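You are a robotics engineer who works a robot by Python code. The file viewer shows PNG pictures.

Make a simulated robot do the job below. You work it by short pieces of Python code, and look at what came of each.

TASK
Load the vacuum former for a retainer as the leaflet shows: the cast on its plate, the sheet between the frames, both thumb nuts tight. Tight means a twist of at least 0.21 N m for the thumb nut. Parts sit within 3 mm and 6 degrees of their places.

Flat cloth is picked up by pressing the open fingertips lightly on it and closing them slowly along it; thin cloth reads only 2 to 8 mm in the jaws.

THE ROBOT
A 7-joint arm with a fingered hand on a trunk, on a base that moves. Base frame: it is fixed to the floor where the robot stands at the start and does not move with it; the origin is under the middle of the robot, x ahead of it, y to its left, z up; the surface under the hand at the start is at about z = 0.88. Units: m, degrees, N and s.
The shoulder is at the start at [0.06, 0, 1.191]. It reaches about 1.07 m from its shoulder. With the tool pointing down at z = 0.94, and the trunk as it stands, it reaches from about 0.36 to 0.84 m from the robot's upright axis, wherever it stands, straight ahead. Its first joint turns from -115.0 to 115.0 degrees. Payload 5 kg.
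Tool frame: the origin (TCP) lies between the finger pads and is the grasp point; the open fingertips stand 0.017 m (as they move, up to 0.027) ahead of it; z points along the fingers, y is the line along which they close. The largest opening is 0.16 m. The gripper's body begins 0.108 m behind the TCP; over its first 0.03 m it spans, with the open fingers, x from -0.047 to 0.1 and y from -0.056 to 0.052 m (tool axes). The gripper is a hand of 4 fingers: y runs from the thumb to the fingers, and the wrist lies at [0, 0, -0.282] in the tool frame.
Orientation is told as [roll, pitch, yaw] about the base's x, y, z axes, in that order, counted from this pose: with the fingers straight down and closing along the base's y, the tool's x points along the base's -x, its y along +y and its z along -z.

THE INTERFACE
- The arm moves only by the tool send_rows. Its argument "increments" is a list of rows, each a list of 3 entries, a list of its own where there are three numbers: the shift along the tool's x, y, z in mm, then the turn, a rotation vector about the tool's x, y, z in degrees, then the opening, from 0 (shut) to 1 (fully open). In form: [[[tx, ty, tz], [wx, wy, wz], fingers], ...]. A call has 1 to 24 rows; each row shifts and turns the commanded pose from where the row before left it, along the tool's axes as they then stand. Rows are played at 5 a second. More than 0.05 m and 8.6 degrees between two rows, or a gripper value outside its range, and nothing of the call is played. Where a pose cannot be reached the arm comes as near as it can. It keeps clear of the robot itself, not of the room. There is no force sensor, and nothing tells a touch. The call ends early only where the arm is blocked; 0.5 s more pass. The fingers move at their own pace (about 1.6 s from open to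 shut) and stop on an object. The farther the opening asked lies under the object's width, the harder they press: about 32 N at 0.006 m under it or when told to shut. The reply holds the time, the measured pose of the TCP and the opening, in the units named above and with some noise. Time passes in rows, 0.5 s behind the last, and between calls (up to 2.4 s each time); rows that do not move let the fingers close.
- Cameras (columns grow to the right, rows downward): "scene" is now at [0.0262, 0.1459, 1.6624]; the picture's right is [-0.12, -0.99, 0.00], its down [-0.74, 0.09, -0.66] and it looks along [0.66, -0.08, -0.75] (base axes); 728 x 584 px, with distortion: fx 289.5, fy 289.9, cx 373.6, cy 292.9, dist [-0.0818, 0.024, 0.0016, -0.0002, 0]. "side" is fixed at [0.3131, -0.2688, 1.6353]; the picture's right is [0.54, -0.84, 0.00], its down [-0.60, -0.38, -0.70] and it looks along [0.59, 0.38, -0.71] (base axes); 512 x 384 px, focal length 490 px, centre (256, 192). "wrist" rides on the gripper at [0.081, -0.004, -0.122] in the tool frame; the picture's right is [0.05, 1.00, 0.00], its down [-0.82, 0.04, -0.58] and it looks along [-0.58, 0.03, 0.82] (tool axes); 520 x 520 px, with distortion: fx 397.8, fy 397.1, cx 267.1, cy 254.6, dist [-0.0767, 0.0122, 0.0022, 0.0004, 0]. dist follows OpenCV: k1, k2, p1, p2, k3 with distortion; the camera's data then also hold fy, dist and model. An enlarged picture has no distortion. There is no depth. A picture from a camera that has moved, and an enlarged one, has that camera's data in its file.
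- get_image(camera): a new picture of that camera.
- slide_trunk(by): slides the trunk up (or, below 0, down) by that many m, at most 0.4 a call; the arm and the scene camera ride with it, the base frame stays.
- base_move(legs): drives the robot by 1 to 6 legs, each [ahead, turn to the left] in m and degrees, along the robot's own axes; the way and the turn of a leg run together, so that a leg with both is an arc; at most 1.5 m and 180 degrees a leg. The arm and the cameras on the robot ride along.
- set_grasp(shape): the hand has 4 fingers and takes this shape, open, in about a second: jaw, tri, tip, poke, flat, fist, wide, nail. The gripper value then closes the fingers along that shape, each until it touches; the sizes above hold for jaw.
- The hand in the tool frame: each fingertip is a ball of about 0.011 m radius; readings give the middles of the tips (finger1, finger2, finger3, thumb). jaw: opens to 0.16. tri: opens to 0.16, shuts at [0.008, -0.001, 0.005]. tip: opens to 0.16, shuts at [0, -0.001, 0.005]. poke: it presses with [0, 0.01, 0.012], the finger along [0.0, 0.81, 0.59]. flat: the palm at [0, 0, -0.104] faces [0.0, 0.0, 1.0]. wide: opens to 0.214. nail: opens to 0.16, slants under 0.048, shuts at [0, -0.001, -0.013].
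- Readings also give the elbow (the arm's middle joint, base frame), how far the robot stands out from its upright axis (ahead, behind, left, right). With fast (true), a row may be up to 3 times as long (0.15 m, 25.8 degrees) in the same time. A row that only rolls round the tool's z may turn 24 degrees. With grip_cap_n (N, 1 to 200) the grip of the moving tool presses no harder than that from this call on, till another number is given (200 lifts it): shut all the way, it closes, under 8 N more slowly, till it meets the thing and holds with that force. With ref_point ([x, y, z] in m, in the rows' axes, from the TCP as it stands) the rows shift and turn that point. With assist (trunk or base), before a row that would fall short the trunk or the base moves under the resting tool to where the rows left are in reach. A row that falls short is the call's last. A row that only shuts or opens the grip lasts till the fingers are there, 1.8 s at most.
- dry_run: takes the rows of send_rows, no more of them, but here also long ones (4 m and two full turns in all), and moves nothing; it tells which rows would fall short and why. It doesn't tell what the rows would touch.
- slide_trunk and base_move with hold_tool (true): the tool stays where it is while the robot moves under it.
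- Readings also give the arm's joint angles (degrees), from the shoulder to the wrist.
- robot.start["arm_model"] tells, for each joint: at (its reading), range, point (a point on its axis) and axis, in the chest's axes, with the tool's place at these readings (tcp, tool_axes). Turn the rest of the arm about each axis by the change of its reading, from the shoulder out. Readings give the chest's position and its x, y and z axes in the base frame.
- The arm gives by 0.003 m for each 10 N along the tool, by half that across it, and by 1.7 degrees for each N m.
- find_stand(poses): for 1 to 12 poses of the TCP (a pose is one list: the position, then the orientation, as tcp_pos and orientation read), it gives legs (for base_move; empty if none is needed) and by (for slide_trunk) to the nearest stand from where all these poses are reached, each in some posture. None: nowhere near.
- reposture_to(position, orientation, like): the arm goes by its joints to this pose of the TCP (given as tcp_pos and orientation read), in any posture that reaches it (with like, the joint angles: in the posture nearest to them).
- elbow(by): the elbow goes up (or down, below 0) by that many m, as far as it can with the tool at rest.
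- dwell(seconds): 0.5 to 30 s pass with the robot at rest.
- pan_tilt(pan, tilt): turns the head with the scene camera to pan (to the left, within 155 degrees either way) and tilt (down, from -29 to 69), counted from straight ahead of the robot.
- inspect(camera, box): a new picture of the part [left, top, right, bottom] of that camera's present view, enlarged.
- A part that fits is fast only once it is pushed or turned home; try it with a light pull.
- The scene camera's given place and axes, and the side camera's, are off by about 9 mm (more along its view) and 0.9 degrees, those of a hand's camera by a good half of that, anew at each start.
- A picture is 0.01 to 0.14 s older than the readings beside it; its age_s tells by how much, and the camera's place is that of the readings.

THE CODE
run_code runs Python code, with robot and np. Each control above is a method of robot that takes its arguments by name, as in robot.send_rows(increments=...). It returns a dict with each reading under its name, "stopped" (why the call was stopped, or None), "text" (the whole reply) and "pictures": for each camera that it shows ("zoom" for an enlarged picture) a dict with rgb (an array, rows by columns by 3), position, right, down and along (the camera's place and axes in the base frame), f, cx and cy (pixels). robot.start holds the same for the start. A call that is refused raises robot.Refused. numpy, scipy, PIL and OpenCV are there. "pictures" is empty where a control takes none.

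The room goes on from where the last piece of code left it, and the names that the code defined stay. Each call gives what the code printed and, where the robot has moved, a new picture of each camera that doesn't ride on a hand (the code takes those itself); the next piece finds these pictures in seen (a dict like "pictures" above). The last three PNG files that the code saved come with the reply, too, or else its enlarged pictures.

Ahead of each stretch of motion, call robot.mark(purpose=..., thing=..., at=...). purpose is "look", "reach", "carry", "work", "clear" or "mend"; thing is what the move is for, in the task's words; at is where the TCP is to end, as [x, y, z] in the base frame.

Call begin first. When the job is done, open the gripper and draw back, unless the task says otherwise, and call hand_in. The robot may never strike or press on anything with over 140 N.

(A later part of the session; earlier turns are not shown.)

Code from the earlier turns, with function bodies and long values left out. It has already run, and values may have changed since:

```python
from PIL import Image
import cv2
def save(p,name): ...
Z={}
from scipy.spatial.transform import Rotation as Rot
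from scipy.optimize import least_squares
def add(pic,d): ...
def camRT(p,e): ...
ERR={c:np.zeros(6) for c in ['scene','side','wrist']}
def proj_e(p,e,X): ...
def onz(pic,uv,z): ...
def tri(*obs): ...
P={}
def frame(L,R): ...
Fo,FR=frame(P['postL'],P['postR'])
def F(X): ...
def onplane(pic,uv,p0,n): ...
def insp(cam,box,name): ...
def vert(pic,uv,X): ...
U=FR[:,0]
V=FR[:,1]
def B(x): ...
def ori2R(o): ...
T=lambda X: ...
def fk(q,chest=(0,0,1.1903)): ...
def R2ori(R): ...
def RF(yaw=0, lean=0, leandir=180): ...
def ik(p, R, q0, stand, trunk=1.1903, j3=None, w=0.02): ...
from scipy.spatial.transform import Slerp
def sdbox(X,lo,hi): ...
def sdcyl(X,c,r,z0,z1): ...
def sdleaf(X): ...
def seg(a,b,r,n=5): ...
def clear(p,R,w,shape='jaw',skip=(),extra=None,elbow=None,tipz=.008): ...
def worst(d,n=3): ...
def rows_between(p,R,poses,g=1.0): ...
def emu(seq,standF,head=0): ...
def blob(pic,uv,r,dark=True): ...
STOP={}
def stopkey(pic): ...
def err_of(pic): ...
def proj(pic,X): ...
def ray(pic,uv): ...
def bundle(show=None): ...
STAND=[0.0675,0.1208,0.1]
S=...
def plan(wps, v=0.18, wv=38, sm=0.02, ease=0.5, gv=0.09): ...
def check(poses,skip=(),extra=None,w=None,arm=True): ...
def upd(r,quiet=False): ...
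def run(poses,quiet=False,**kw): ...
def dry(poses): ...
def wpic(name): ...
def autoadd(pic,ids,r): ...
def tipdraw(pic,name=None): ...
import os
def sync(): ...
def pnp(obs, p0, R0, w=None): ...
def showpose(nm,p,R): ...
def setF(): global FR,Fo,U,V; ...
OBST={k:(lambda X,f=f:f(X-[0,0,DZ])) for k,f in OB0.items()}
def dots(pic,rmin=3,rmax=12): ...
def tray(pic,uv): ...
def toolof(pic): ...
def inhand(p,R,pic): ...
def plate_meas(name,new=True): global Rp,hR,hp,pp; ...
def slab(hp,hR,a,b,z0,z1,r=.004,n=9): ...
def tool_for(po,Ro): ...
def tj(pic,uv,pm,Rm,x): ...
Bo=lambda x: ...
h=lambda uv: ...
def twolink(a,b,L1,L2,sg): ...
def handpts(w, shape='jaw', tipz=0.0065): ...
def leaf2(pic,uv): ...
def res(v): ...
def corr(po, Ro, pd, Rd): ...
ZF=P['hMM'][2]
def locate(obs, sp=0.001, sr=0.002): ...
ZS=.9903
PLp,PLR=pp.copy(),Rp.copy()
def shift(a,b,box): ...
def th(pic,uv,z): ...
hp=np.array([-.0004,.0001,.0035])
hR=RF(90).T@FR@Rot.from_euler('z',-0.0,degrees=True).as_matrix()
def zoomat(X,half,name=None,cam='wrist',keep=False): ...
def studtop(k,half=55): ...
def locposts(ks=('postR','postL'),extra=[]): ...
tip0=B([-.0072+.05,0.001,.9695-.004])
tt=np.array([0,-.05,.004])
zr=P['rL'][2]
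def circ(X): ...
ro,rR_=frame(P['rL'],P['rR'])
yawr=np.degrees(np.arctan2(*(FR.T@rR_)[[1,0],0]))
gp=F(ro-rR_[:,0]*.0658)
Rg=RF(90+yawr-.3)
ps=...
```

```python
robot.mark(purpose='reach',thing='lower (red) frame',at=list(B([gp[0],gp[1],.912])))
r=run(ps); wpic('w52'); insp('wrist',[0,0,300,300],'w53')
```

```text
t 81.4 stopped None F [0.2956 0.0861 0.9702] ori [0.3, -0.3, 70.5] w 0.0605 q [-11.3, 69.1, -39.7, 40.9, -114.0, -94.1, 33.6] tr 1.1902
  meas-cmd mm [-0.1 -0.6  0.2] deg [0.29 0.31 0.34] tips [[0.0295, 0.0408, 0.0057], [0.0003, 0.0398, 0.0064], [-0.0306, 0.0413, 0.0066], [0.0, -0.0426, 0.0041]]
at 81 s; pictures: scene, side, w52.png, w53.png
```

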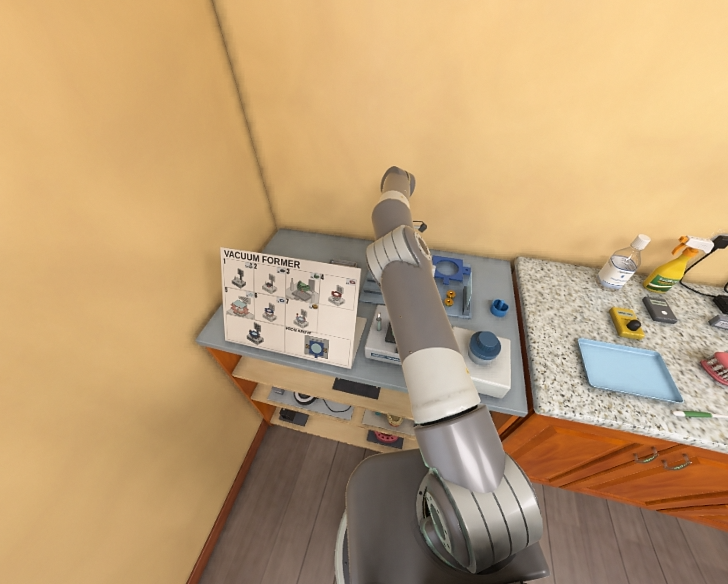

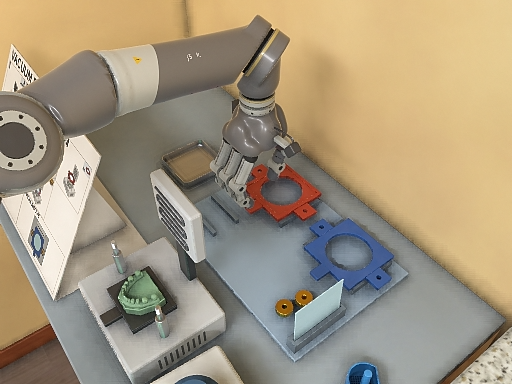

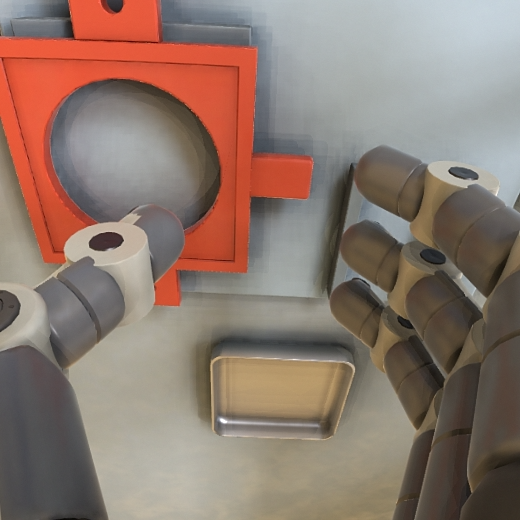

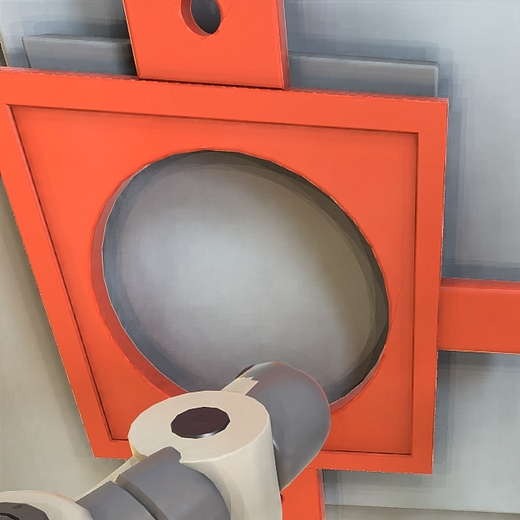

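```python
HB,HQ,RIM=.059,.0515,.00125
RM={'rFR':[-HB,-HB,RIM],'rFL':[-HB,HB,RIM],'rBR':[HB,-HB,RIM],'rBL':[HB,HB,RIM],'qFR':[-HQ,-HQ,RIM],'qFL':[-HQ,HQ,RIM],'qBR':[HQ,-HQ,RIM],'qBL':[HQ,HQ,RIM],'rR':[0,-.074,0],'rL':[0,.074,0]}
RM={k:np.array(v) for k,v in RM.items()}
ob=dict(qFR=(418,133),qFL=(408,453),qBR=(7,104),qBL=(112,439),rFR=(448,100),rFL=(432,473),rBL=(95,457))
fp,fR=pnp([('w53',RM[k],np.array(uv),1) for k,uv in ob.items()],ro,rR_)
print(F(fp),Rot.from_matrix(FR.T@fR).as_rotvec(degrees=True))
print({k:((onplane('w53',uv,fp+fR[:,2]*RIM,fR[:,2])-fp)@fR).round(4) for k,uv in ob.items()})
print('tab',[((onplane('w52',uv,fp,fR[:,2])-fp)@fR).round(4) for uv in [(313,157),(309,198)]])
print('hole',circ([((onplane('w53',uv,fp,fR[:,2])-fp)@fR) for uv in [(91,262),(110,195),(205,150),(310,180),(372,250),(389,320),(365,385),(130,372)]]))
a,Ra=toolof('w53'); print('tool in frame',(a-fp)@fR,Rot.from_matrix(Ra@(fR@FR.T@RF(90)).T).as_rotvec(degrees=True)@FR, 'cmd',F(S['pc']),'tool',F(a))
```

```text
pnp rms 1.15 sd mm [0.18 0.14 0.41] deg [0.28 0.34 0.1 ]
[0.3591 0.0876 0.9109] [-0.2169 -0.2572  1.238 ]
{'qFR': array([-0.0517, -0.0513,  0.0013]), 'qFL': array([-0.0503,  0.0511,  0.0012]), 'qBR': array([ 0.0515, -0.0515,  0.0012]), 'qBL': array([0.0512, 0.0513, 0.0013]), 'rFR': array([-0.059 , -0.0593,  0.0013]), 'rFL': array([-0.059 ,  0.0594,  0.0013]), 'rBL': array([0.059 , 0.0595, 0.0013])}
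tab [array([-0.0884, -0.0121,  0.    ]), array([-0.0891,  0.0101, -0.    ])]
hole (array([0.0006, 0.001 ]), np.float64(0.04454039987234335))
tool in frame [-0.0651  0.0006  0.0607] [0.3953 0.5391 0.1194] cmd [0.2956 0.0867 0.97  ] tool [0.2937 0.087  0.9713]
at 81 s; pictures: none, as the robot has not moved
```

```python
Rg=Rot.from_rotvec(FR@np.radians([-.25,-.3,-.1])).as_matrix()@S['Rc']
pg=S['pc']+fR@np.array([-.0012,-.0006,-.0589])
ps=plan([(pg+[0,0,.015],Rg,.06/.16),(pg,Rg,.06/.16)],v=[.09,.04])
r=run(ps); wpic('w54'); insp('wrist',[0,0,300,200],'w55'); insp('wrist',[100,230,300,400],'w56')
for k in ['qFR','rFR','qFL','rFL']: print(k,proj('w55' if k[2]=='R' else 'w56',fR@RM[k]+fp))
```

```text
t 83.4 stopped None F [0.2946 0.0861 0.912 ] ori [-0.1, 0.1, 70.6] w 0.0602 q [-12.4, 72.8, -40.6, 43.2, -114.1, -87.4, 29.7] tr 1.1902
  meas-cmd mm [-0.1  0.3  0.9] deg [0.15 0.2  0.54] tips [[0.0295, 0.0408, 0.0057], [0.0003, 0.0398, 0.0064], [-0.0302, 0.0396, 0.0062], [0.0, -0.0426, 0.0041]]
qFR [[410.4424 210.5225]]
rFR [[452.6219 169.7901]]
qFL [[342.3799 308.5858]]
rFL [[383.3741 339.4626]]
at 83 s; pictures: scene, side, w54.png, w55.png, w56.png
```

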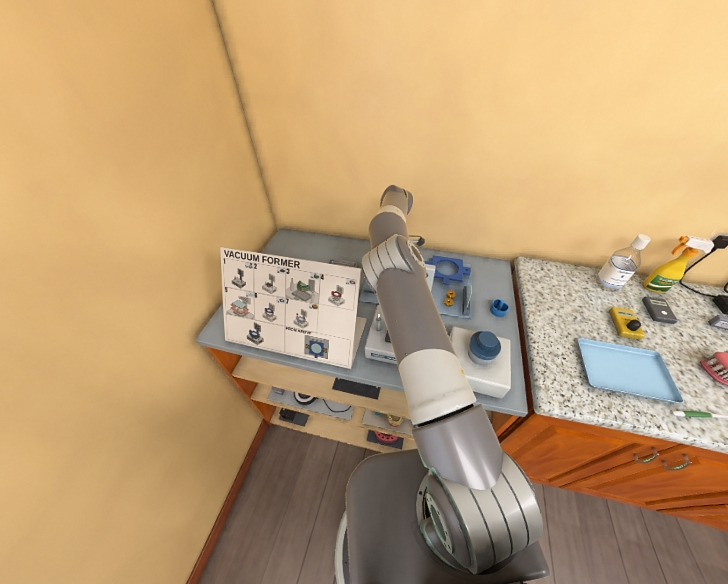

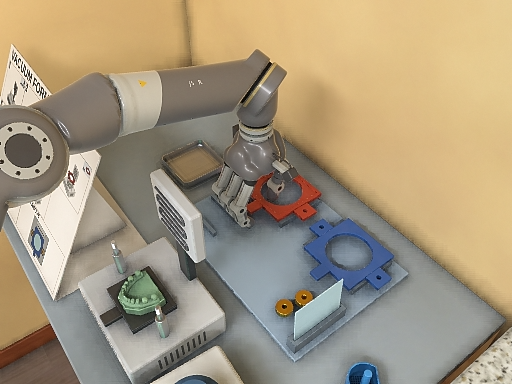

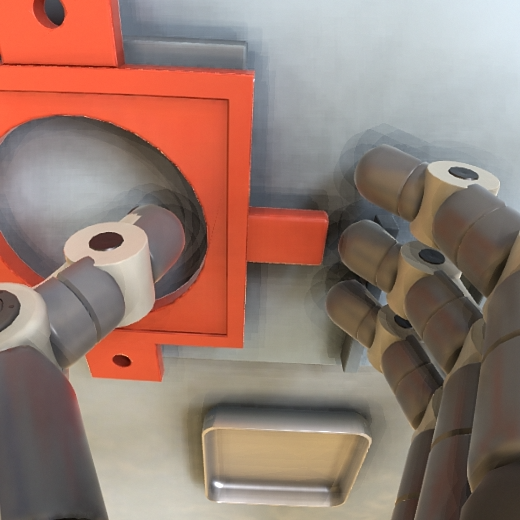

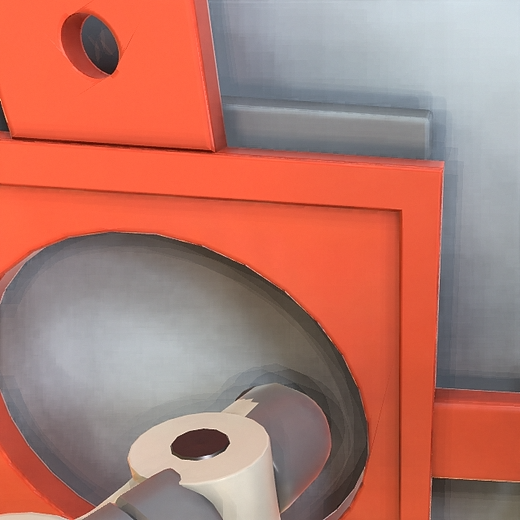

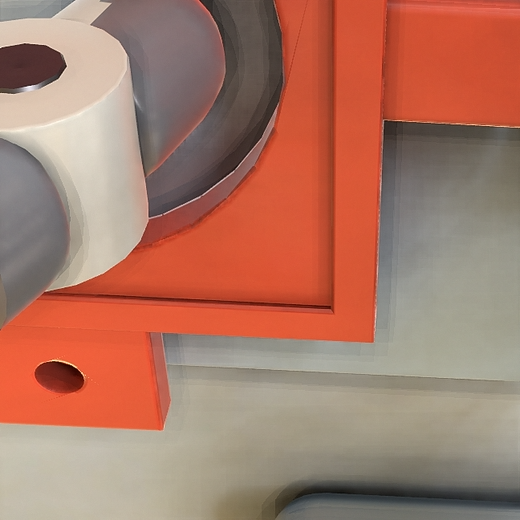

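```python
o=[('w55','rR',(90,45)),('w55','qFR',(402,210)),('w55','rFR',(444,167)),('w56','rL',(60,376)),('w56','qFL',(334,311)),('w56','rFL',(375,342))]
fp2,fR2=pnp([(p_,RM[k],np.array(uv),1) for p_,k,uv in o],fp,fR)
a,Ra=toolof('w55'); print(F(fp2),Rot.from_matrix(FR.T@fR2).as_rotvec(degrees=True)); print('tool in frame',(a-fp2)@fR2)
for t in S['r']['fingertips']: print('tip',(a+Ra@np.array(t)-fp2)@fR2)
print('hole dia',np.linalg.norm(onz('w55',(72,15),fp2[2])-onz('w55',(108,76),fp2[2])),np.linalg.norm(onz('w56',(35,373),fp2[2])-onz('w56',(85,379),fp2[2])))
```

```text
pnp rms 0.51 sd mm [0.11 0.11 0.25] deg [0.18 0.27 0.07]
[0.3606 0.0875 0.9115] [-0.1251 -0.0829  1.295 ]
tool in frame [-0.0647  0.0006  0.0034]
tip [-0.1055 -0.0288 -0.0024]
tip [-0.1045  0.0004 -0.0031]
tip [-0.1043  0.0309 -0.0029]
tip [-0.0221  0.0006 -0.0006]
hole dia 0.009013810818145486 0.009236237799261113
at 83 s; pictures: none, as the robot has not moved
```

```python
p=S['pc']+fR2@np.array([-.001,-.0004,-.0016]); Rc=S['Rc']
r=run([(p,Rc,.056/.16),(p,Rc,0),(p,Rc,0),(p,Rc,0),(p,Rc,0),(p,Rc,0),(p,Rc,0)],grip_cap_n=25)
insp('wrist',[0,0,300,200],'w57'); insp('wrist',[100,230,300,400],'w58'); wpic('w59')
```

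```text
t 85.1 stopped None F [0.295  0.0853 0.9109] ori [-0.1, 0.2, 70.4] w 0.0315 q [-12.6, 72.8, -40.7, 43.8, -114.2, -87.0, 29.3] tr 1.1902
  meas-cmd mm [ 1.3 -0.1  1.4] deg [0.05 0.2  0.34] tips [[0.0298, 0.0161, 0.0025], [-0.0003, 0.0362, 0.0066], [-0.0299, 0.0142, 0.0032], [0.0001, -0.0255, 0.0032]]
at 85 s; pictures: scene, side, w57.png, w58.png, w59.png
```

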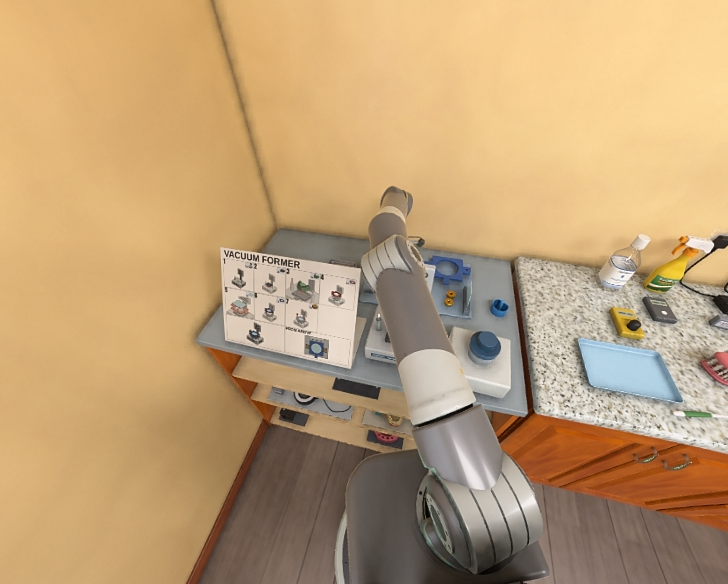

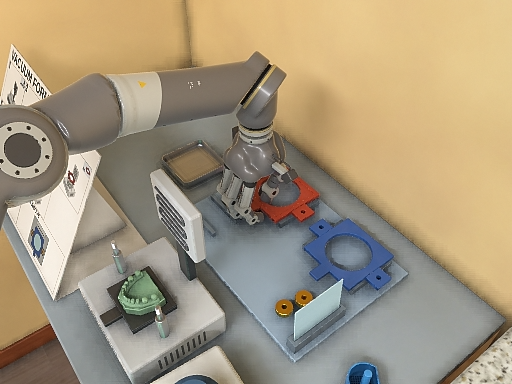

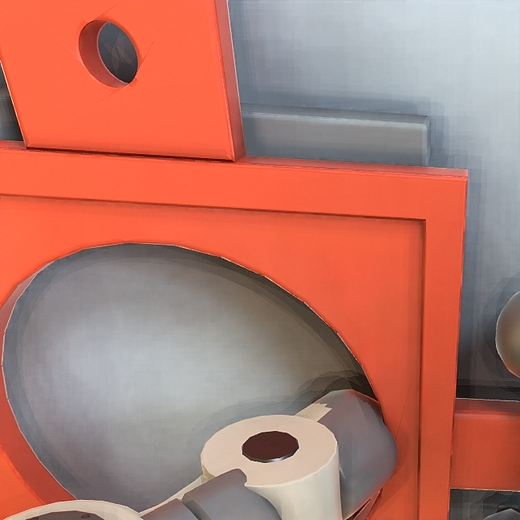

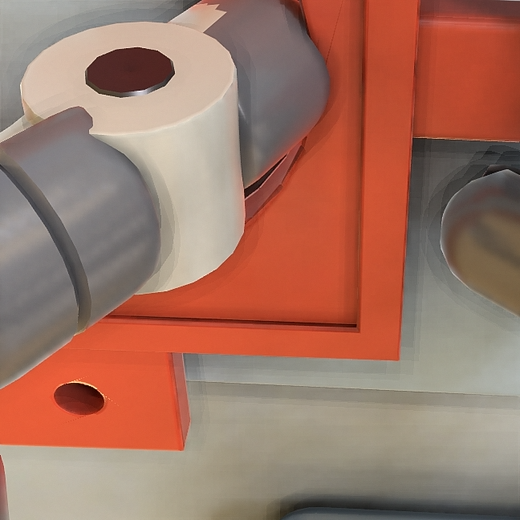

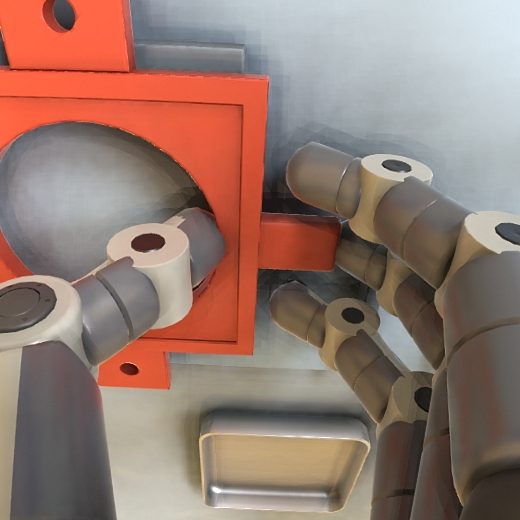

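```python
p=S['pc']; Rc=S['Rc']
robot.mark(purpose='carry',thing='lower (red) frame',at=list(B([-.062,0,1.0])))
r=run([(p,Rc,0)]*3+[(p+[0,0,z],Rc,0) for z in [.002,.006,.012,.016]])
insp('wrist',[0,0,300,200],'w60'); insp('wrist',[100,230,300,400],'w61'); wpic('w62')
```

```text
t 86.9 stopped None F [0.2923 0.0856 0.9267] ori [0.0, 0.2, 70.5] w 0.0305 q [-12.7, 71.6, -40.8, 44.0, -114.2, -88.4, 29.9] tr 1.1902
  meas-cmd mm [-1.4  0.2  1.2] deg [0.05 0.3  0.44] tips [[0.0306, 0.0154, 0.0025], [-0.0002, 0.0375, 0.0074], [-0.0298, 0.0133, 0.0013], [-0.0005, -0.0244, 0.0029]]
at 87 s; pictures: scene, side, w60.png, w61.png, w62.png
```

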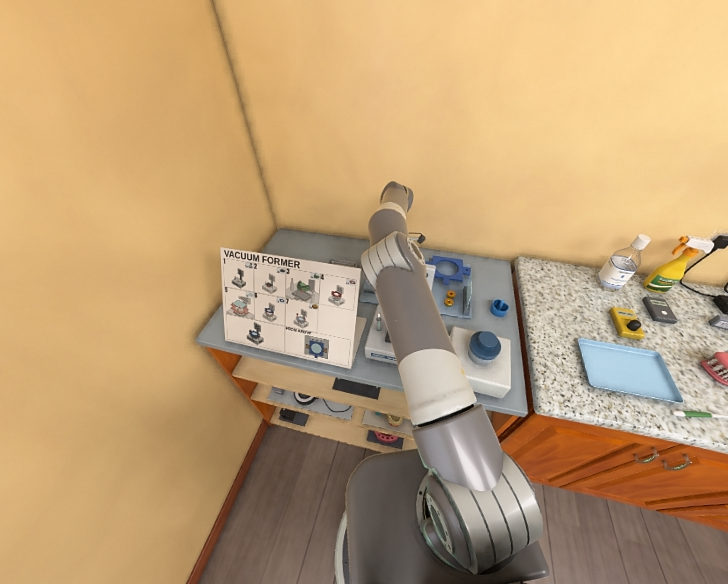

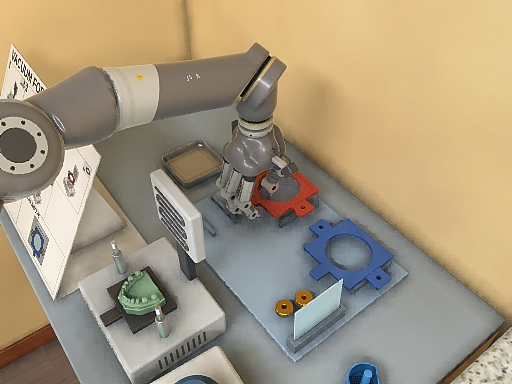

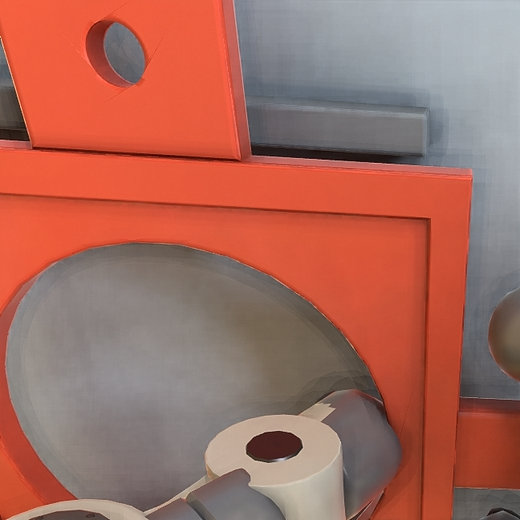

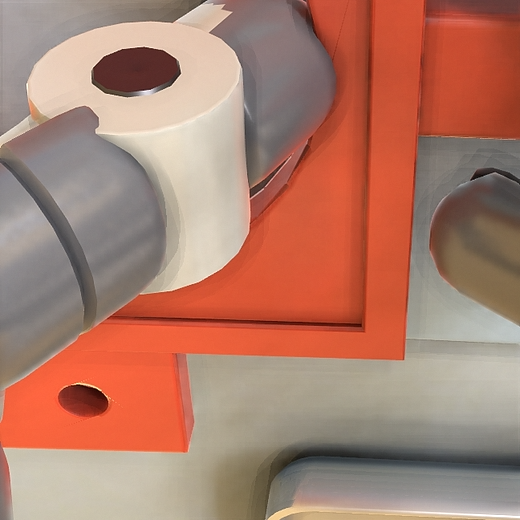

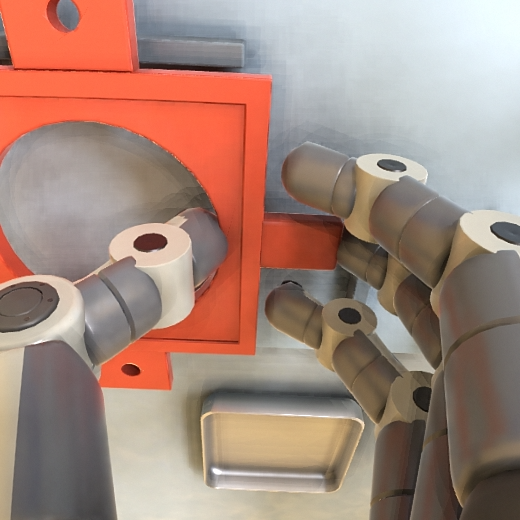

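```python
def frame_meas(o,M=RM):
    global fp,fR,hp,hR
    a,Ra=toolof(o[0][0]); fp,fR=pnp([(p_,M[k],np.array(uv,float),1) for p_,k,uv in o],a+Ra@hp,Ra@hR)
    hp,hR=inhand(fp,fR,o[0][0]); print('frame',F(fp),Rot.from_matrix(FR.T@fR).as_rotvec(degrees=True).round(2),'in hand',hp,Rot.from_matrix(FR.T@RF(90)@hR).as_rotvec(degrees=True).round(2))
    for t in S['r']['fingertips']: print('  tip',(np.array(t)-hp)@hR)
hp=np.array([0,-.061,.002]); hR=RF(90).T@FR
RO=[('rR',(116,51)),('qFR',(431,218)),('rFR',(473,176))],[('rL',(83,400)),('qFL',(365,331)),('rFL',(404,360))]
frame_meas([('w60',)+x for x in RO[0]]+[('w61',)+x for x in RO[1]])
ex=np.r_[slab(hp,hR,(-.059,.059),(-.059,.059),-.0065,.0013,r=.003),slab(hp,hR,(-.018,.018),(-.089,.089),-.0065,0,r=.003,n=7)]
tipy=[t[1] for t in S['r']['fingertips']]
pt,Rt=tool_for(B([0,0,1.0206+.0065+.007]),FR); print(F(pt))
f=F(S['pc'])
ps=plan([(B([f[0],f[1],1.02]),S['Rc'],0),(B([.26,.07,1.09]),Rt,0),(B([.19,.04,1.205]),Rt,0),(B([.13,.025,1.22]),Rt,0),(B([-.06,0,1.22]),Rt,0),(B([-.085,0,1.18]),Rt,0),(B([-.08,0,1.08]),Rt,0),(pt,Rt,0)],v=[.15,.2,.2,.2,.2,.18,.15,.07])
_=check(ps,extra=ex,w=tipy); dry(ps)
```

```text
pnp rms 0.74 sd mm [0.11 0.1  0.26] deg [0.19 0.28 0.08]
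frame [0.3538 0.0872 0.9266] [ 0.33 -0.87  1.4 ] in hand [ 0.0001 -0.0592 -0.0003] [ 0.59 -0.78  0.06]
  tip [-0.0747 -0.0305 -0.0015]
  tip [-0.0968  0.0003 -0.0064]
  tip [-0.0725  0.0299 -0.001 ]
  tip [-0.0349  0.0006 -0.0028]
[-0.0592  0.0001  1.0346]
26 rows; clear postR:9 postL:9 heater:17 table:22 column:22 | ik err 0.0 [ -42.   10.  -41.  127. -157.  -54.   30.]
every row is in reach
at 87 s; pictures: scene, side
```

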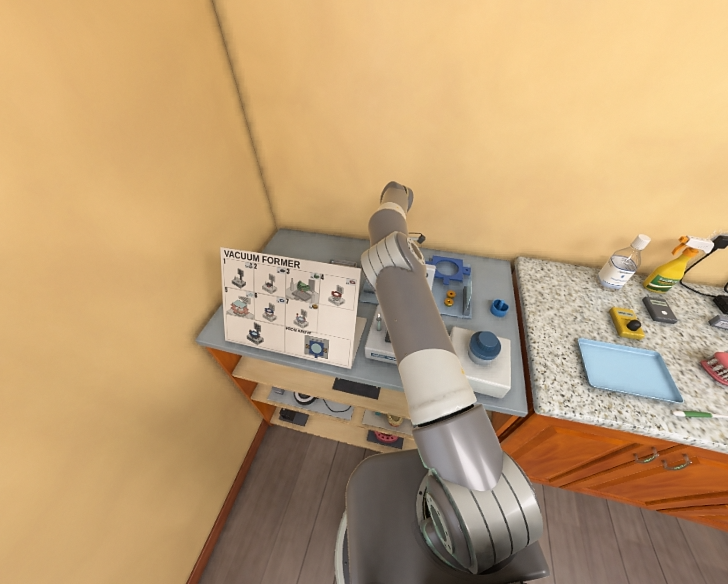

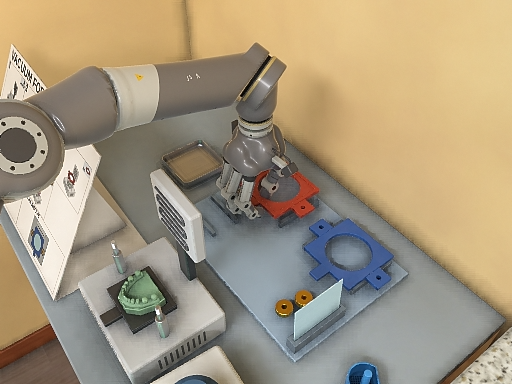

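```python
r=run(plan([(B([f[0]-.003,f[1],.99]),S['Rc'],0)],v=.12))
insp('wrist',[0,0,300,200],'w63'); insp('wrist',[100,230,300,400],'w64')
print(shift('w60','w63',(70,10,170,100)),shift('w60','w63',(400,195,455,250)),shift('w61','w64',(40,370,130,430)),shift('w61','w64',(330,300,395,350)))
```

```text
t 88.4 stopped None F [0.292  0.0851 0.9899] ori [0.0, 0.2, 70.4] w 0.0302 q [-12.5, 67.0, -40.9, 42.8, -113.8, -94.9, 33.6] tr 1.1902
  meas-cmd mm [ 1.2 -0.3 -0.1] deg [0.05 0.3  0.34] tips [[0.0306, 0.0154, 0.0025], [-0.0002, 0.0375, 0.0074], [-0.03, 0.0121, 0.0024], [-0.0005, -0.0244, 0.0029]]
(array([ 1.3 , -0.16], dtype=float32), 0.78) (array([-0.32, -0.25], dtype=float32), 0.98) (array([ 0.21, -0.13], dtype=float32), 1.0) (array([-0.11,  0.07], dtype=float32), 1.0)
at 88 s; pictures: scene, side, w63.png, w64.png
```

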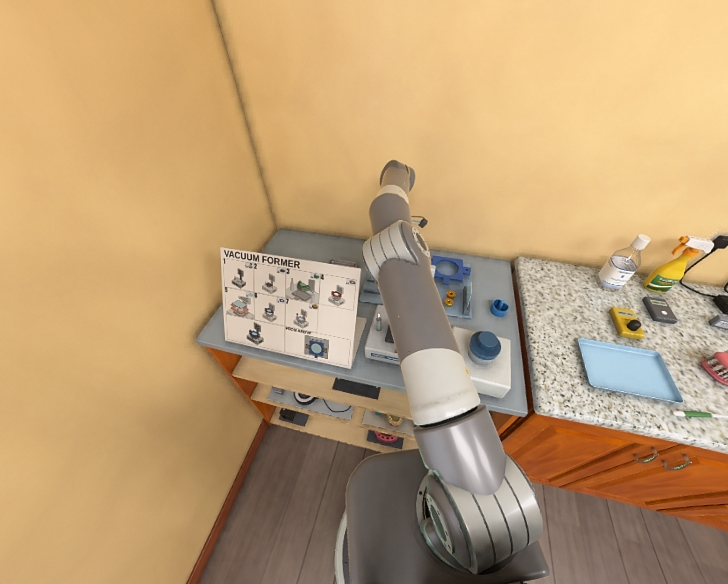

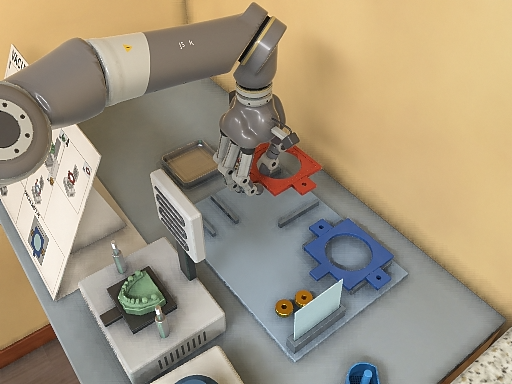

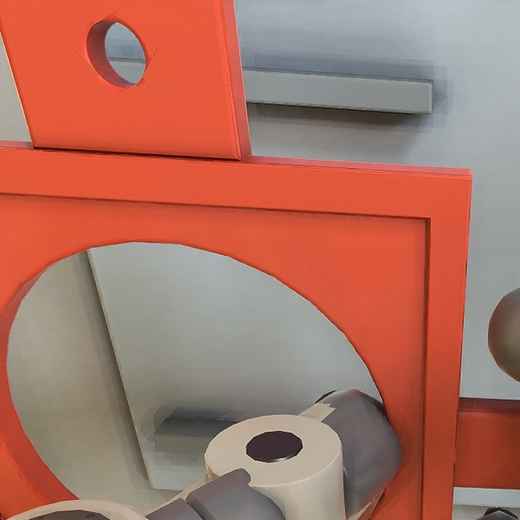

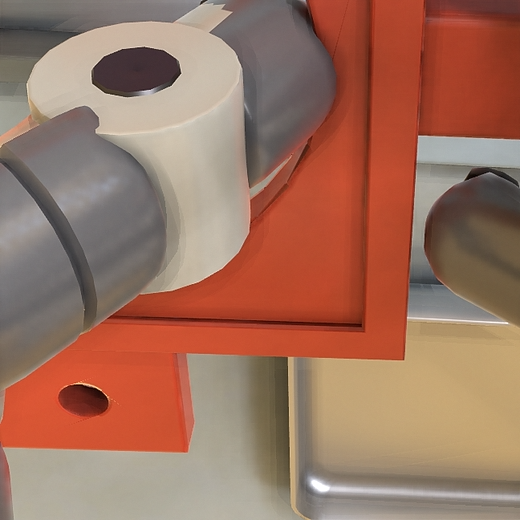

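```python
Rt=Rot.from_rotvec(FR@np.radians([-.2,-.1,-.35])).as_matrix()@Rt
pt=pt-FR@np.array([.0013,-.0016,.001])
ps=plan([(B([.265,.07,1.09]),Rt,0),(B([.19,.04,1.205]),Rt,0),(B([.13,.025,1.22]),Rt,0),(B([-.06,0,1.22]),Rt,0),(B([-.085,0,1.18]),Rt,0),(B([-.08,0,1.08]),Rt,0),(pt,Rt,0)],v=[.18,.2,.2,.2,.2,.17,.08])
_=check(ps,extra=ex,w=tipy)
r=run(ps); wpic('w65'); insp('wrist',[0,0,200,140],'w66'); insp('side',[95,225,200,330],'s28')
```

```text
23 rows; clear postR:8 postL:9 heater:18 column:23 coil:23 | ik err 0.0 [ -42.   10.  -41.  127. -157.  -54.   31.]
t 93.4 stopped None F [-0.0597 -0.0002  1.0341] ori [1.1, 0.5, 69.0] w 0.0288 q [-44.0, 11.0, -43.4, 127.3, -155.5, -53.9, 28.9] tr 1.1905
  meas-cmd mm [ 0.9 -1.9  0.5] deg [0.3  0.42 0.23] tips [[0.0297, 0.0139, 0.0038], [0.0002, 0.0363, 0.0073], [-0.03, 0.0121, 0.0024], [0.0002, -0.0266, 0.0041]]
at 93 s; pictures: scene, side, w65.png, w66.png, s28.png
```

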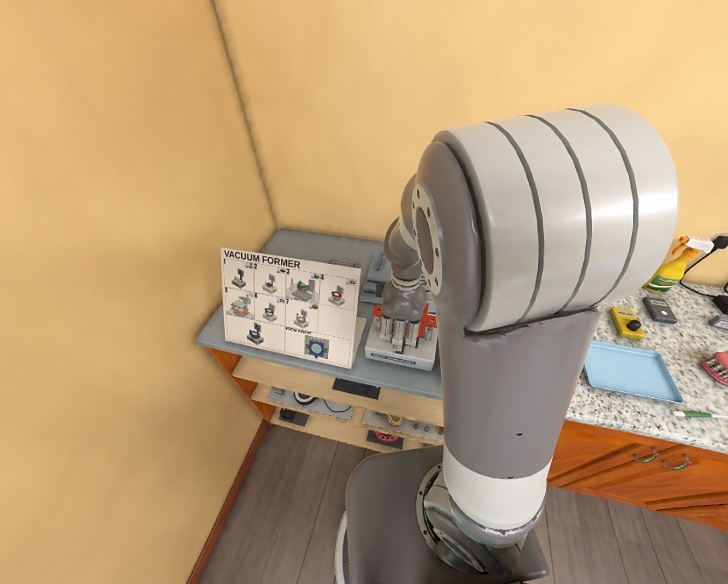

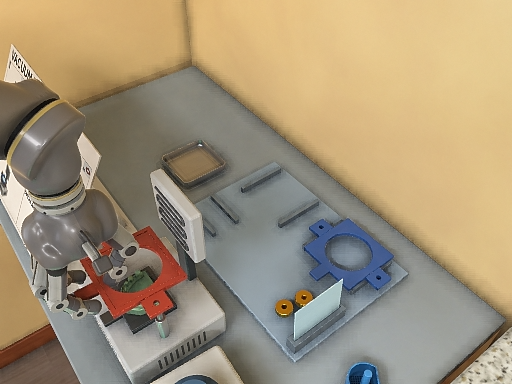

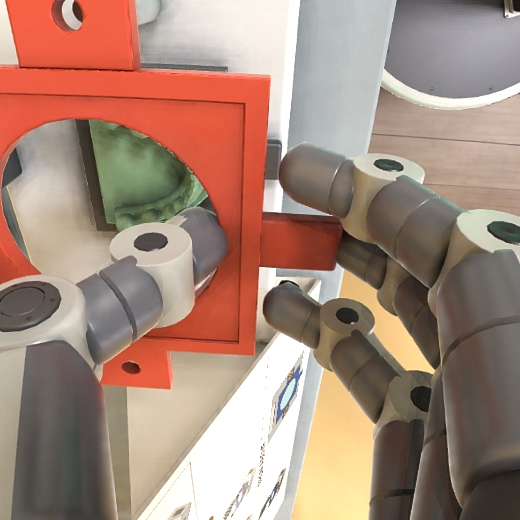

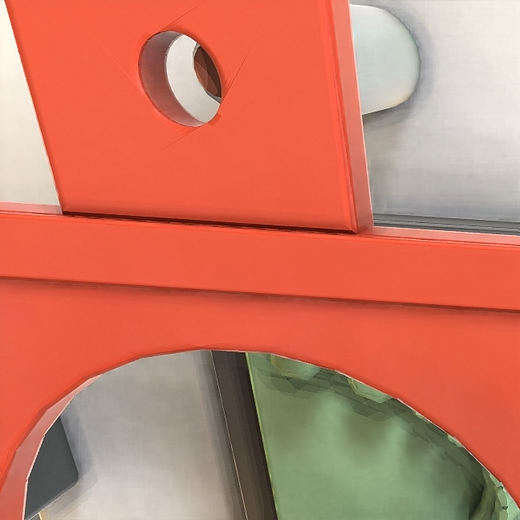

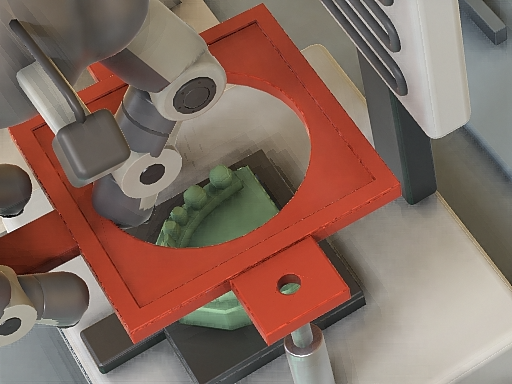

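```python
insp('wrist',[35,0,165,70],'w67'); insp('wrist',[100,230,300,400],'w68'); insp('wrist',[0,100,210,290],'w69'); insp('wrist',[0,0,300,200],'w70'); os.remove('w70.png')
print(shift('w60','w70',(400,195,455,250)),shift('w60','w70',(20,120,260,165)),shift('w61','w68',(40,370,130,430)),shift('w61','w68',(330,300,395,350)))
```

```text
Traceback (most recent call last):
  File "code79", line 3, in <module>
    print(shift('w60','w70',(400,195,455,250)),shift('w60','w70',(20,120,260,165)),shift('w61','w68',(40,370,130,430)),shift('w61','w68',(330,300,395,350)))
                                               ~~~~~^^^^^^^^^^^^^^^^^^^^^^^^^^^^^^
  File "code59", line 5, in shift
    W=np.eye(2,3,dtype=np.float32); cc_,W=cv2.findTransformECC(hpf(f(a)),hpf(f(b)),W,cv2.MOTION_TRANSLATION); return W[:,2].round(2),round(cc_,2)
                                          ~~~~~~~~~~~~~~~~~~~~^^^^^^^^^^^^^^^^^^^^^^^^^^^^^^^^^^^^^^^^^^^^^^
cv2.error: OpenCV(4.12.0) /io/opencv/modules/video/src/ecc.cpp:589: error: (-7:Iterations do not converge) The algorithm stopped before its convergence. The correlation is going to be minimized. Images may be uncorrelated or non-overlapped in function 'findTransformECC'
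at 93 s; pictures: w67.png, w68.png, w69.png
```

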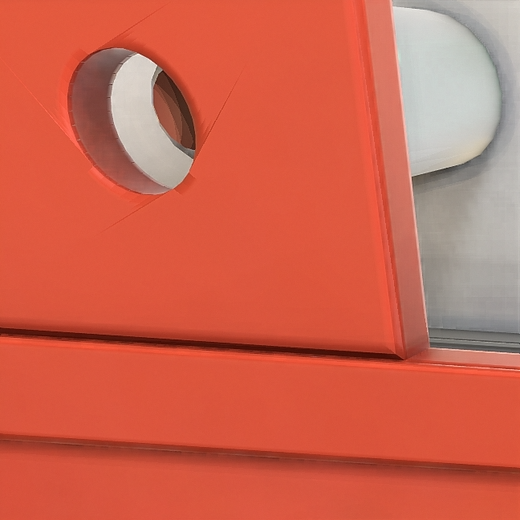

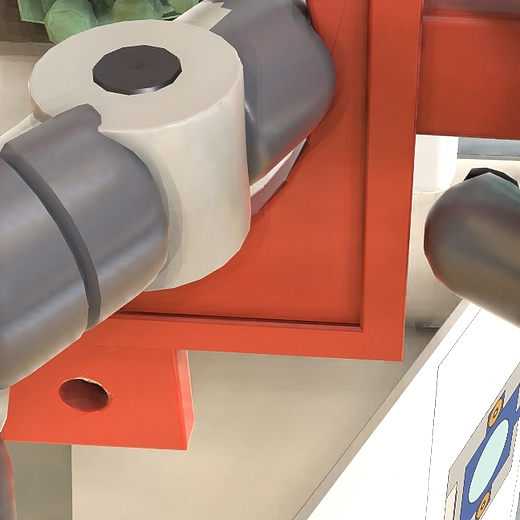

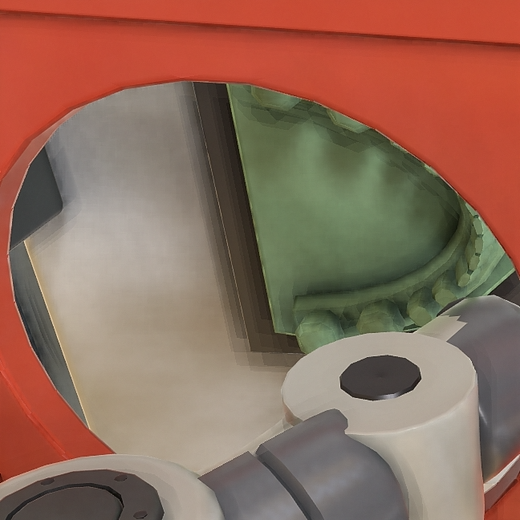

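```python
d=shift('w60','w70',(400,195,455,250)); print(d)
def ring(c,r,R=None,n=180):
    t=np.linspace(0,2*np.pi,n); R=FR if R is None else R
    return c+r*(np.cos(t)[:,None]*R[:,0]+np.sin(t)[:,None]*R[:,1])
def curve_d(C,uv):
    a,b=C[:-1],C[1:]; e=b-a; s=np.clip(((uv-a)*e).sum(1)/(e*e).sum(1),0,1); v=uv-(a+e*s[:,None]); i=np.argmin((v*v).sum(1)); return np.linalg.norm(v[i])*np.sign(e[i,0]*v[i,1]-e[i,1]*v[i,0])
def locate2(pts,curves,sp=.0013,sr=.001):
    key=stopkey((pts+curves)[0][0])
    def res(e):
        r=[x for p,X,uv,s in pts for x in (proj_e(Z[p],ERR['wrist']+e,X)[0]-np.array(uv))/s]
        for p,X,uvs,s in curves:
            C_=proj_e(Z[p],ERR['wrist']+e,X); r+=[curve_d(C_,np.array(uv,float))/s for uv in uvs]
        return np.r_[r,e[:3]/sp,e[3:]/sr]
    s=least_squares(res,np.zeros(6),x_scale=.001); STOP[key]=s.x; R,_=camRT(Z[key and (pts+curves)[0][0]],np.zeros(6))
    C_=np.linalg.inv(s.jac.T@s.jac)[:3,:3]; M=FR.T@R
    print('stop fix mm(F)',((R@s.x[:3])@FR*1000).round(2),'sd',(np.sqrt(np.diag(M@C_@M.T))*1000).round(2),'deg',(np.degrees(R@s.x[3:])@FR).round(2),'res',s.fun[:-6].round(1))
footR=np.r_[P['postR'][:2],ZF]
plBL=B([.0385,.0470,.9538]); caBL=B([.0268,.0345,.9651])
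def overlay(pic,curves,name=None,sc=2):
    im=np.array(Image.fromarray(Z[pic]['rgb']).resize((Z[pic]['rgb'].shape[1]*sc,Z[pic]['rgb'].shape[0]*sc),Image.LANCZOS))
    for X in curves:
        for u in proj(pic,X): cv2.circle(im,(int(round((u[0]+.5)*sc-.5)),int(round((u[1]+.5)*sc-.5))),1,(0,255,0),-1)
    Image.fromarray(im).save((name or pic+'_o')+'.png')
print('post dia',np.linalg.norm(onz('w30',(161,120),ZS)-onz('w30',(369,135),ZS)))
locate2([('w69',plBL,(250,351),2),('w69',caBL,(275,334),2.5)],[('w67',ring(footR,.008),[(440,11),(478,38),(498,80),(500,115),(487,147),(462,163)],2),('w67',ring(P['postR']-[0,0,.0015],.004),[(159,68),(152,92),(160,125),(176,148),(192,159)],3)])
frame_meas([('w67','rR',(135,121)),('w70','qFR',np.array((431,218))+d[0]),('w70','rFR',np.array((473,176))+d[0]),('w68','rL',(84,395)),('w68','qFL',(363,331)),('w68','rFL',(402,360))])
print('holes',F(fR@RM['rL']+fp),F(fR@RM['rR']+fp),'posts',F(P['postL']),F(P['postR']))
for k,uv in dict(rR=(289,283),rBL=(263,4),qBL=(254,20),rBR=(400,183),qBR=(375,181),rFR=(131,333),qFR=(139,310),qFL=(32,130)).items(): print(k,proj('s28',fR@RM[k]+fp)[0]-uv)
overlay('w67',[ring(footR,.008,n=60),ring(P['postR']-[0,0,.0015],.004,n=50),ring(fR@RM['rR']+fp,.0045,fR,50)])
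```

```text
(array([-1.59, -1.71], dtype=float32), 0.99)
post dia 0.015761192676567577
stop fix mm(F) [-0.55 -0.7   0.37] sd [0.28 0.21 0.54] deg [-0.01  0.05  0.02] res [ 1.3 -0.6  0.5 -1.   0.6 -0.3 -1.  -0.7 -0.1 -0.1 -1.1 -0.7 -0.6 -0.3 -0.4]
 pnp rms 0.91 sd mm [0.09 0.06 0.21] deg [0.17 0.3  0.07]
frame [0.0002 0.0002 1.0329] [1.02 1.57 0.07] in hand [-0.0004 -0.0596  0.0023] [1.54 0.62 0.15]
  tip [-0.0735 -0.0299 -0.0015]
  tip [-0.0958 -0.0005 -0.0061]
  tip [-0.0716  0.0298 -0.0017]
  tip [-0.0329 -0.0005 -0.0022]
holes [0.0002 0.0741 1.0342] [ 0.0003 -0.0738  1.0315] posts [0.0002 0.0737 1.0206] [ 0.0001 -0.0743  1.0205]
rR [-0.3195  0.9052]
rBL [-0.7683 -2.9309]
qBL [ 0.9624 -0.7896]
rBR [ 0.2861 -0.2449]
qBR [-0.2381 -1.9723]
rFR [-1.6025 -0.4323]
qFR [ 0.1886 -1.8666]
qFL [-1.8627 -1.2985]
at 93 s; pictures: w67_o.png
```

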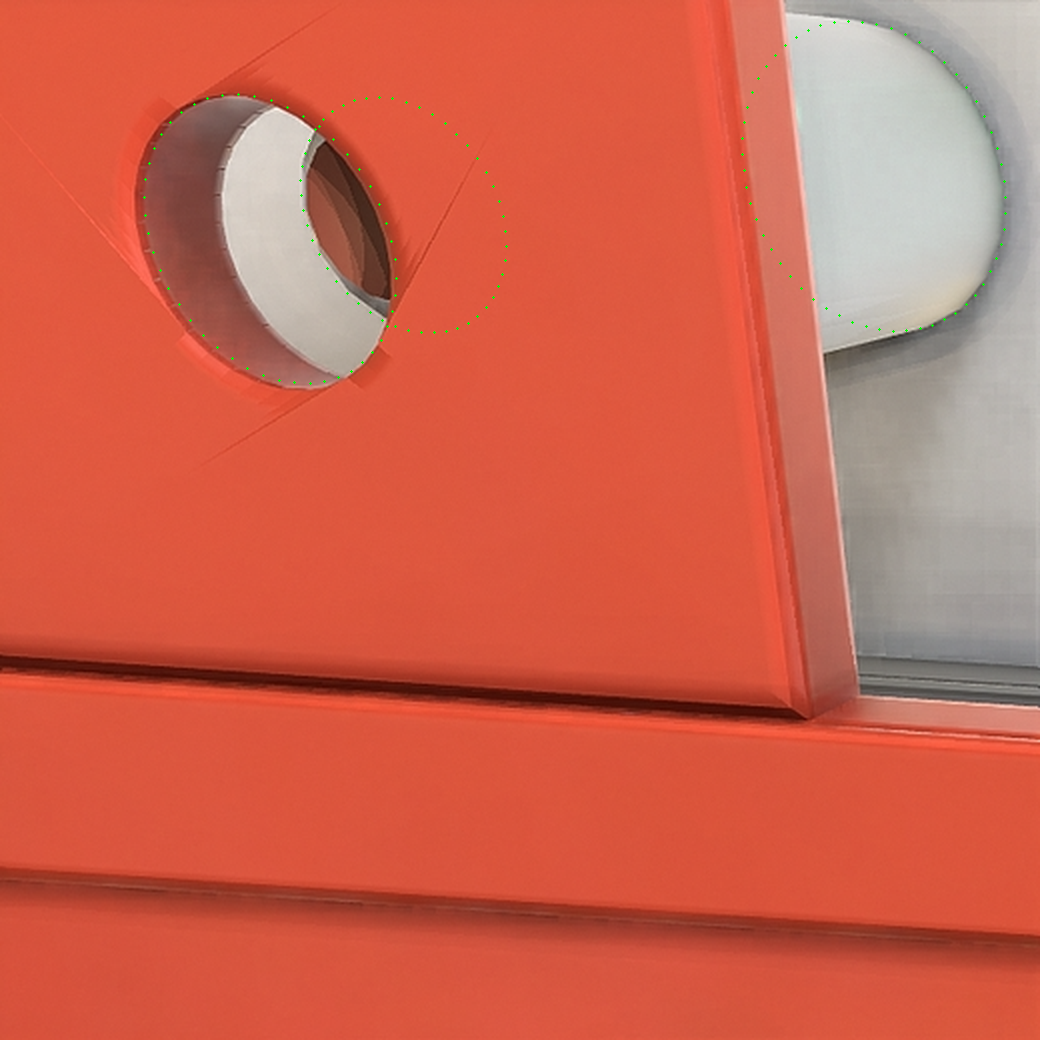

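```python
mid=(P['postL']+P['postR'])/2
pt,Rt=corr(fp,fR,np.r_[mid[:2],1.0305],FR)
ps=[((pt+S['pc'])/2,Slerp([0,1],Rot.from_matrix([S['Rc'],Rt]))(.5).as_matrix(),0),(pt,Rt,0)]+[(pt-[0,0,z],Rt,0) for z in [.001,.0035,.006,.0085,.0105]]
r=run(ps); insp('wrist',[35,0,165,70],'w71'); insp('wrist',[100,230,300,400],'w72'); insp('side',[95,225,200,330],'s29')
```

```text
t 95.1 stopped None F [-0.0603 -0.0015  1.0196] ori [-0.7, 1.5, 69.1] w 0.0288 q [-44.7, 12.1, -43.2, 128.9, -157.2, -49.5, 28.7] tr 1.1905
  meas-cmd mm [ 0.3 -2.9  0.6] deg [0.3  0.2  0.44] tips [[0.0297, 0.0139, 0.0038], [0.0002, 0.0363, 0.0073], [-0.03, 0.0121, 0.0024], [0.0002, -0.0266, 0.0041]]
at 95 s; pictures: scene, side, w71.png, w72.png, s29.png
```

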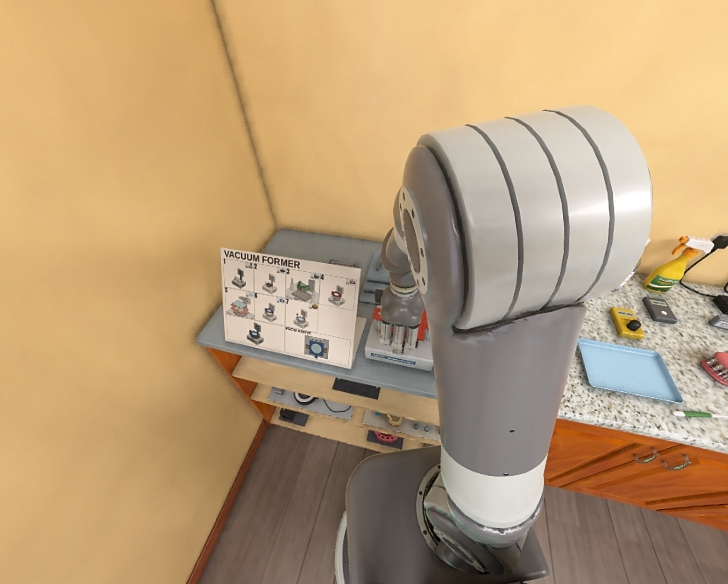

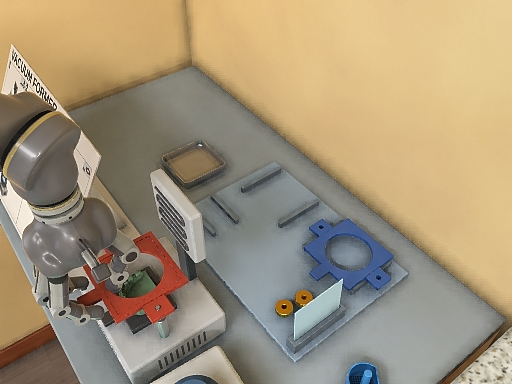

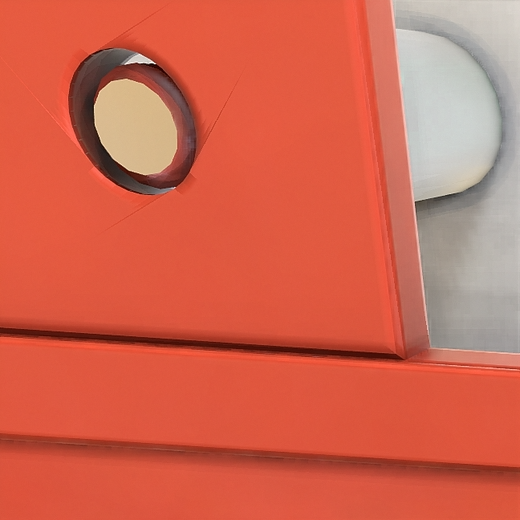

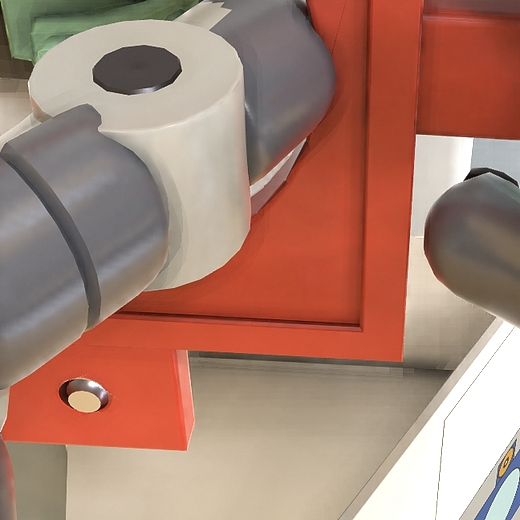

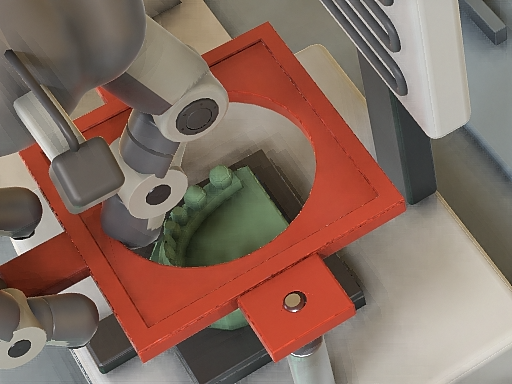

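```python
p=S['pc']+V*.0003; Rc=S['Rc']
r=run([(p-[0,0,z],Rc,0) for z in [.002,.006,.011,.016,.0195,.0208]],quiet=True)
robot.mark(purpose='clear',thing='lower (red) frame',at=list(B([-.065,0,1.06])))
p=S['pc']
r=run([(p,Rc,.062/.16)],quiet=False)
r=run(plan([(p+[0,0,.06],Rc,.062/.16)],v=.1),grip_cap_n=200)
wpic('w73'); insp('side',[95,225,200,330],'s30')
```

```text
t 97.8 stopped None F [-0.0594  0.0001  0.9987] ori [-0.8, 1.5, 69.1] w 0.0626 q [-43.2, 14.9, -41.8, 129.9, -155.2, -45.7, 25.1] tr 1.1905
  meas-cmd mm [ 1.3 -1.5  0.5] deg [0.3  0.1  0.44] tips [[0.0306, 0.0409, 0.0055], [-0.0004, 0.0444, 0.0061], [-0.0303, 0.041, 0.0063], [0.0001, -0.0431, 0.0037]]
t 99.3 stopped None F [-0.0599 -0.0012  1.0589] ori [-0.9, 1.4, 69.1] w 0.062 q [-47.3, 6.6, -44.7, 127.1, -161.1, -56.0, 35.9] tr 1.1905
  meas-cmd mm [ 0.7 -2.8  0.7] deg [ 0.4  -0.    0.44] tips [[0.0306, 0.0409, 0.0055], [-0.0009, 0.0416, 0.0066], [-0.0303, 0.041, 0.0063], [0.0001, -0.0431, 0.0037]]
at 99 s; pictures: scene, side, w73.png, s30.png
```

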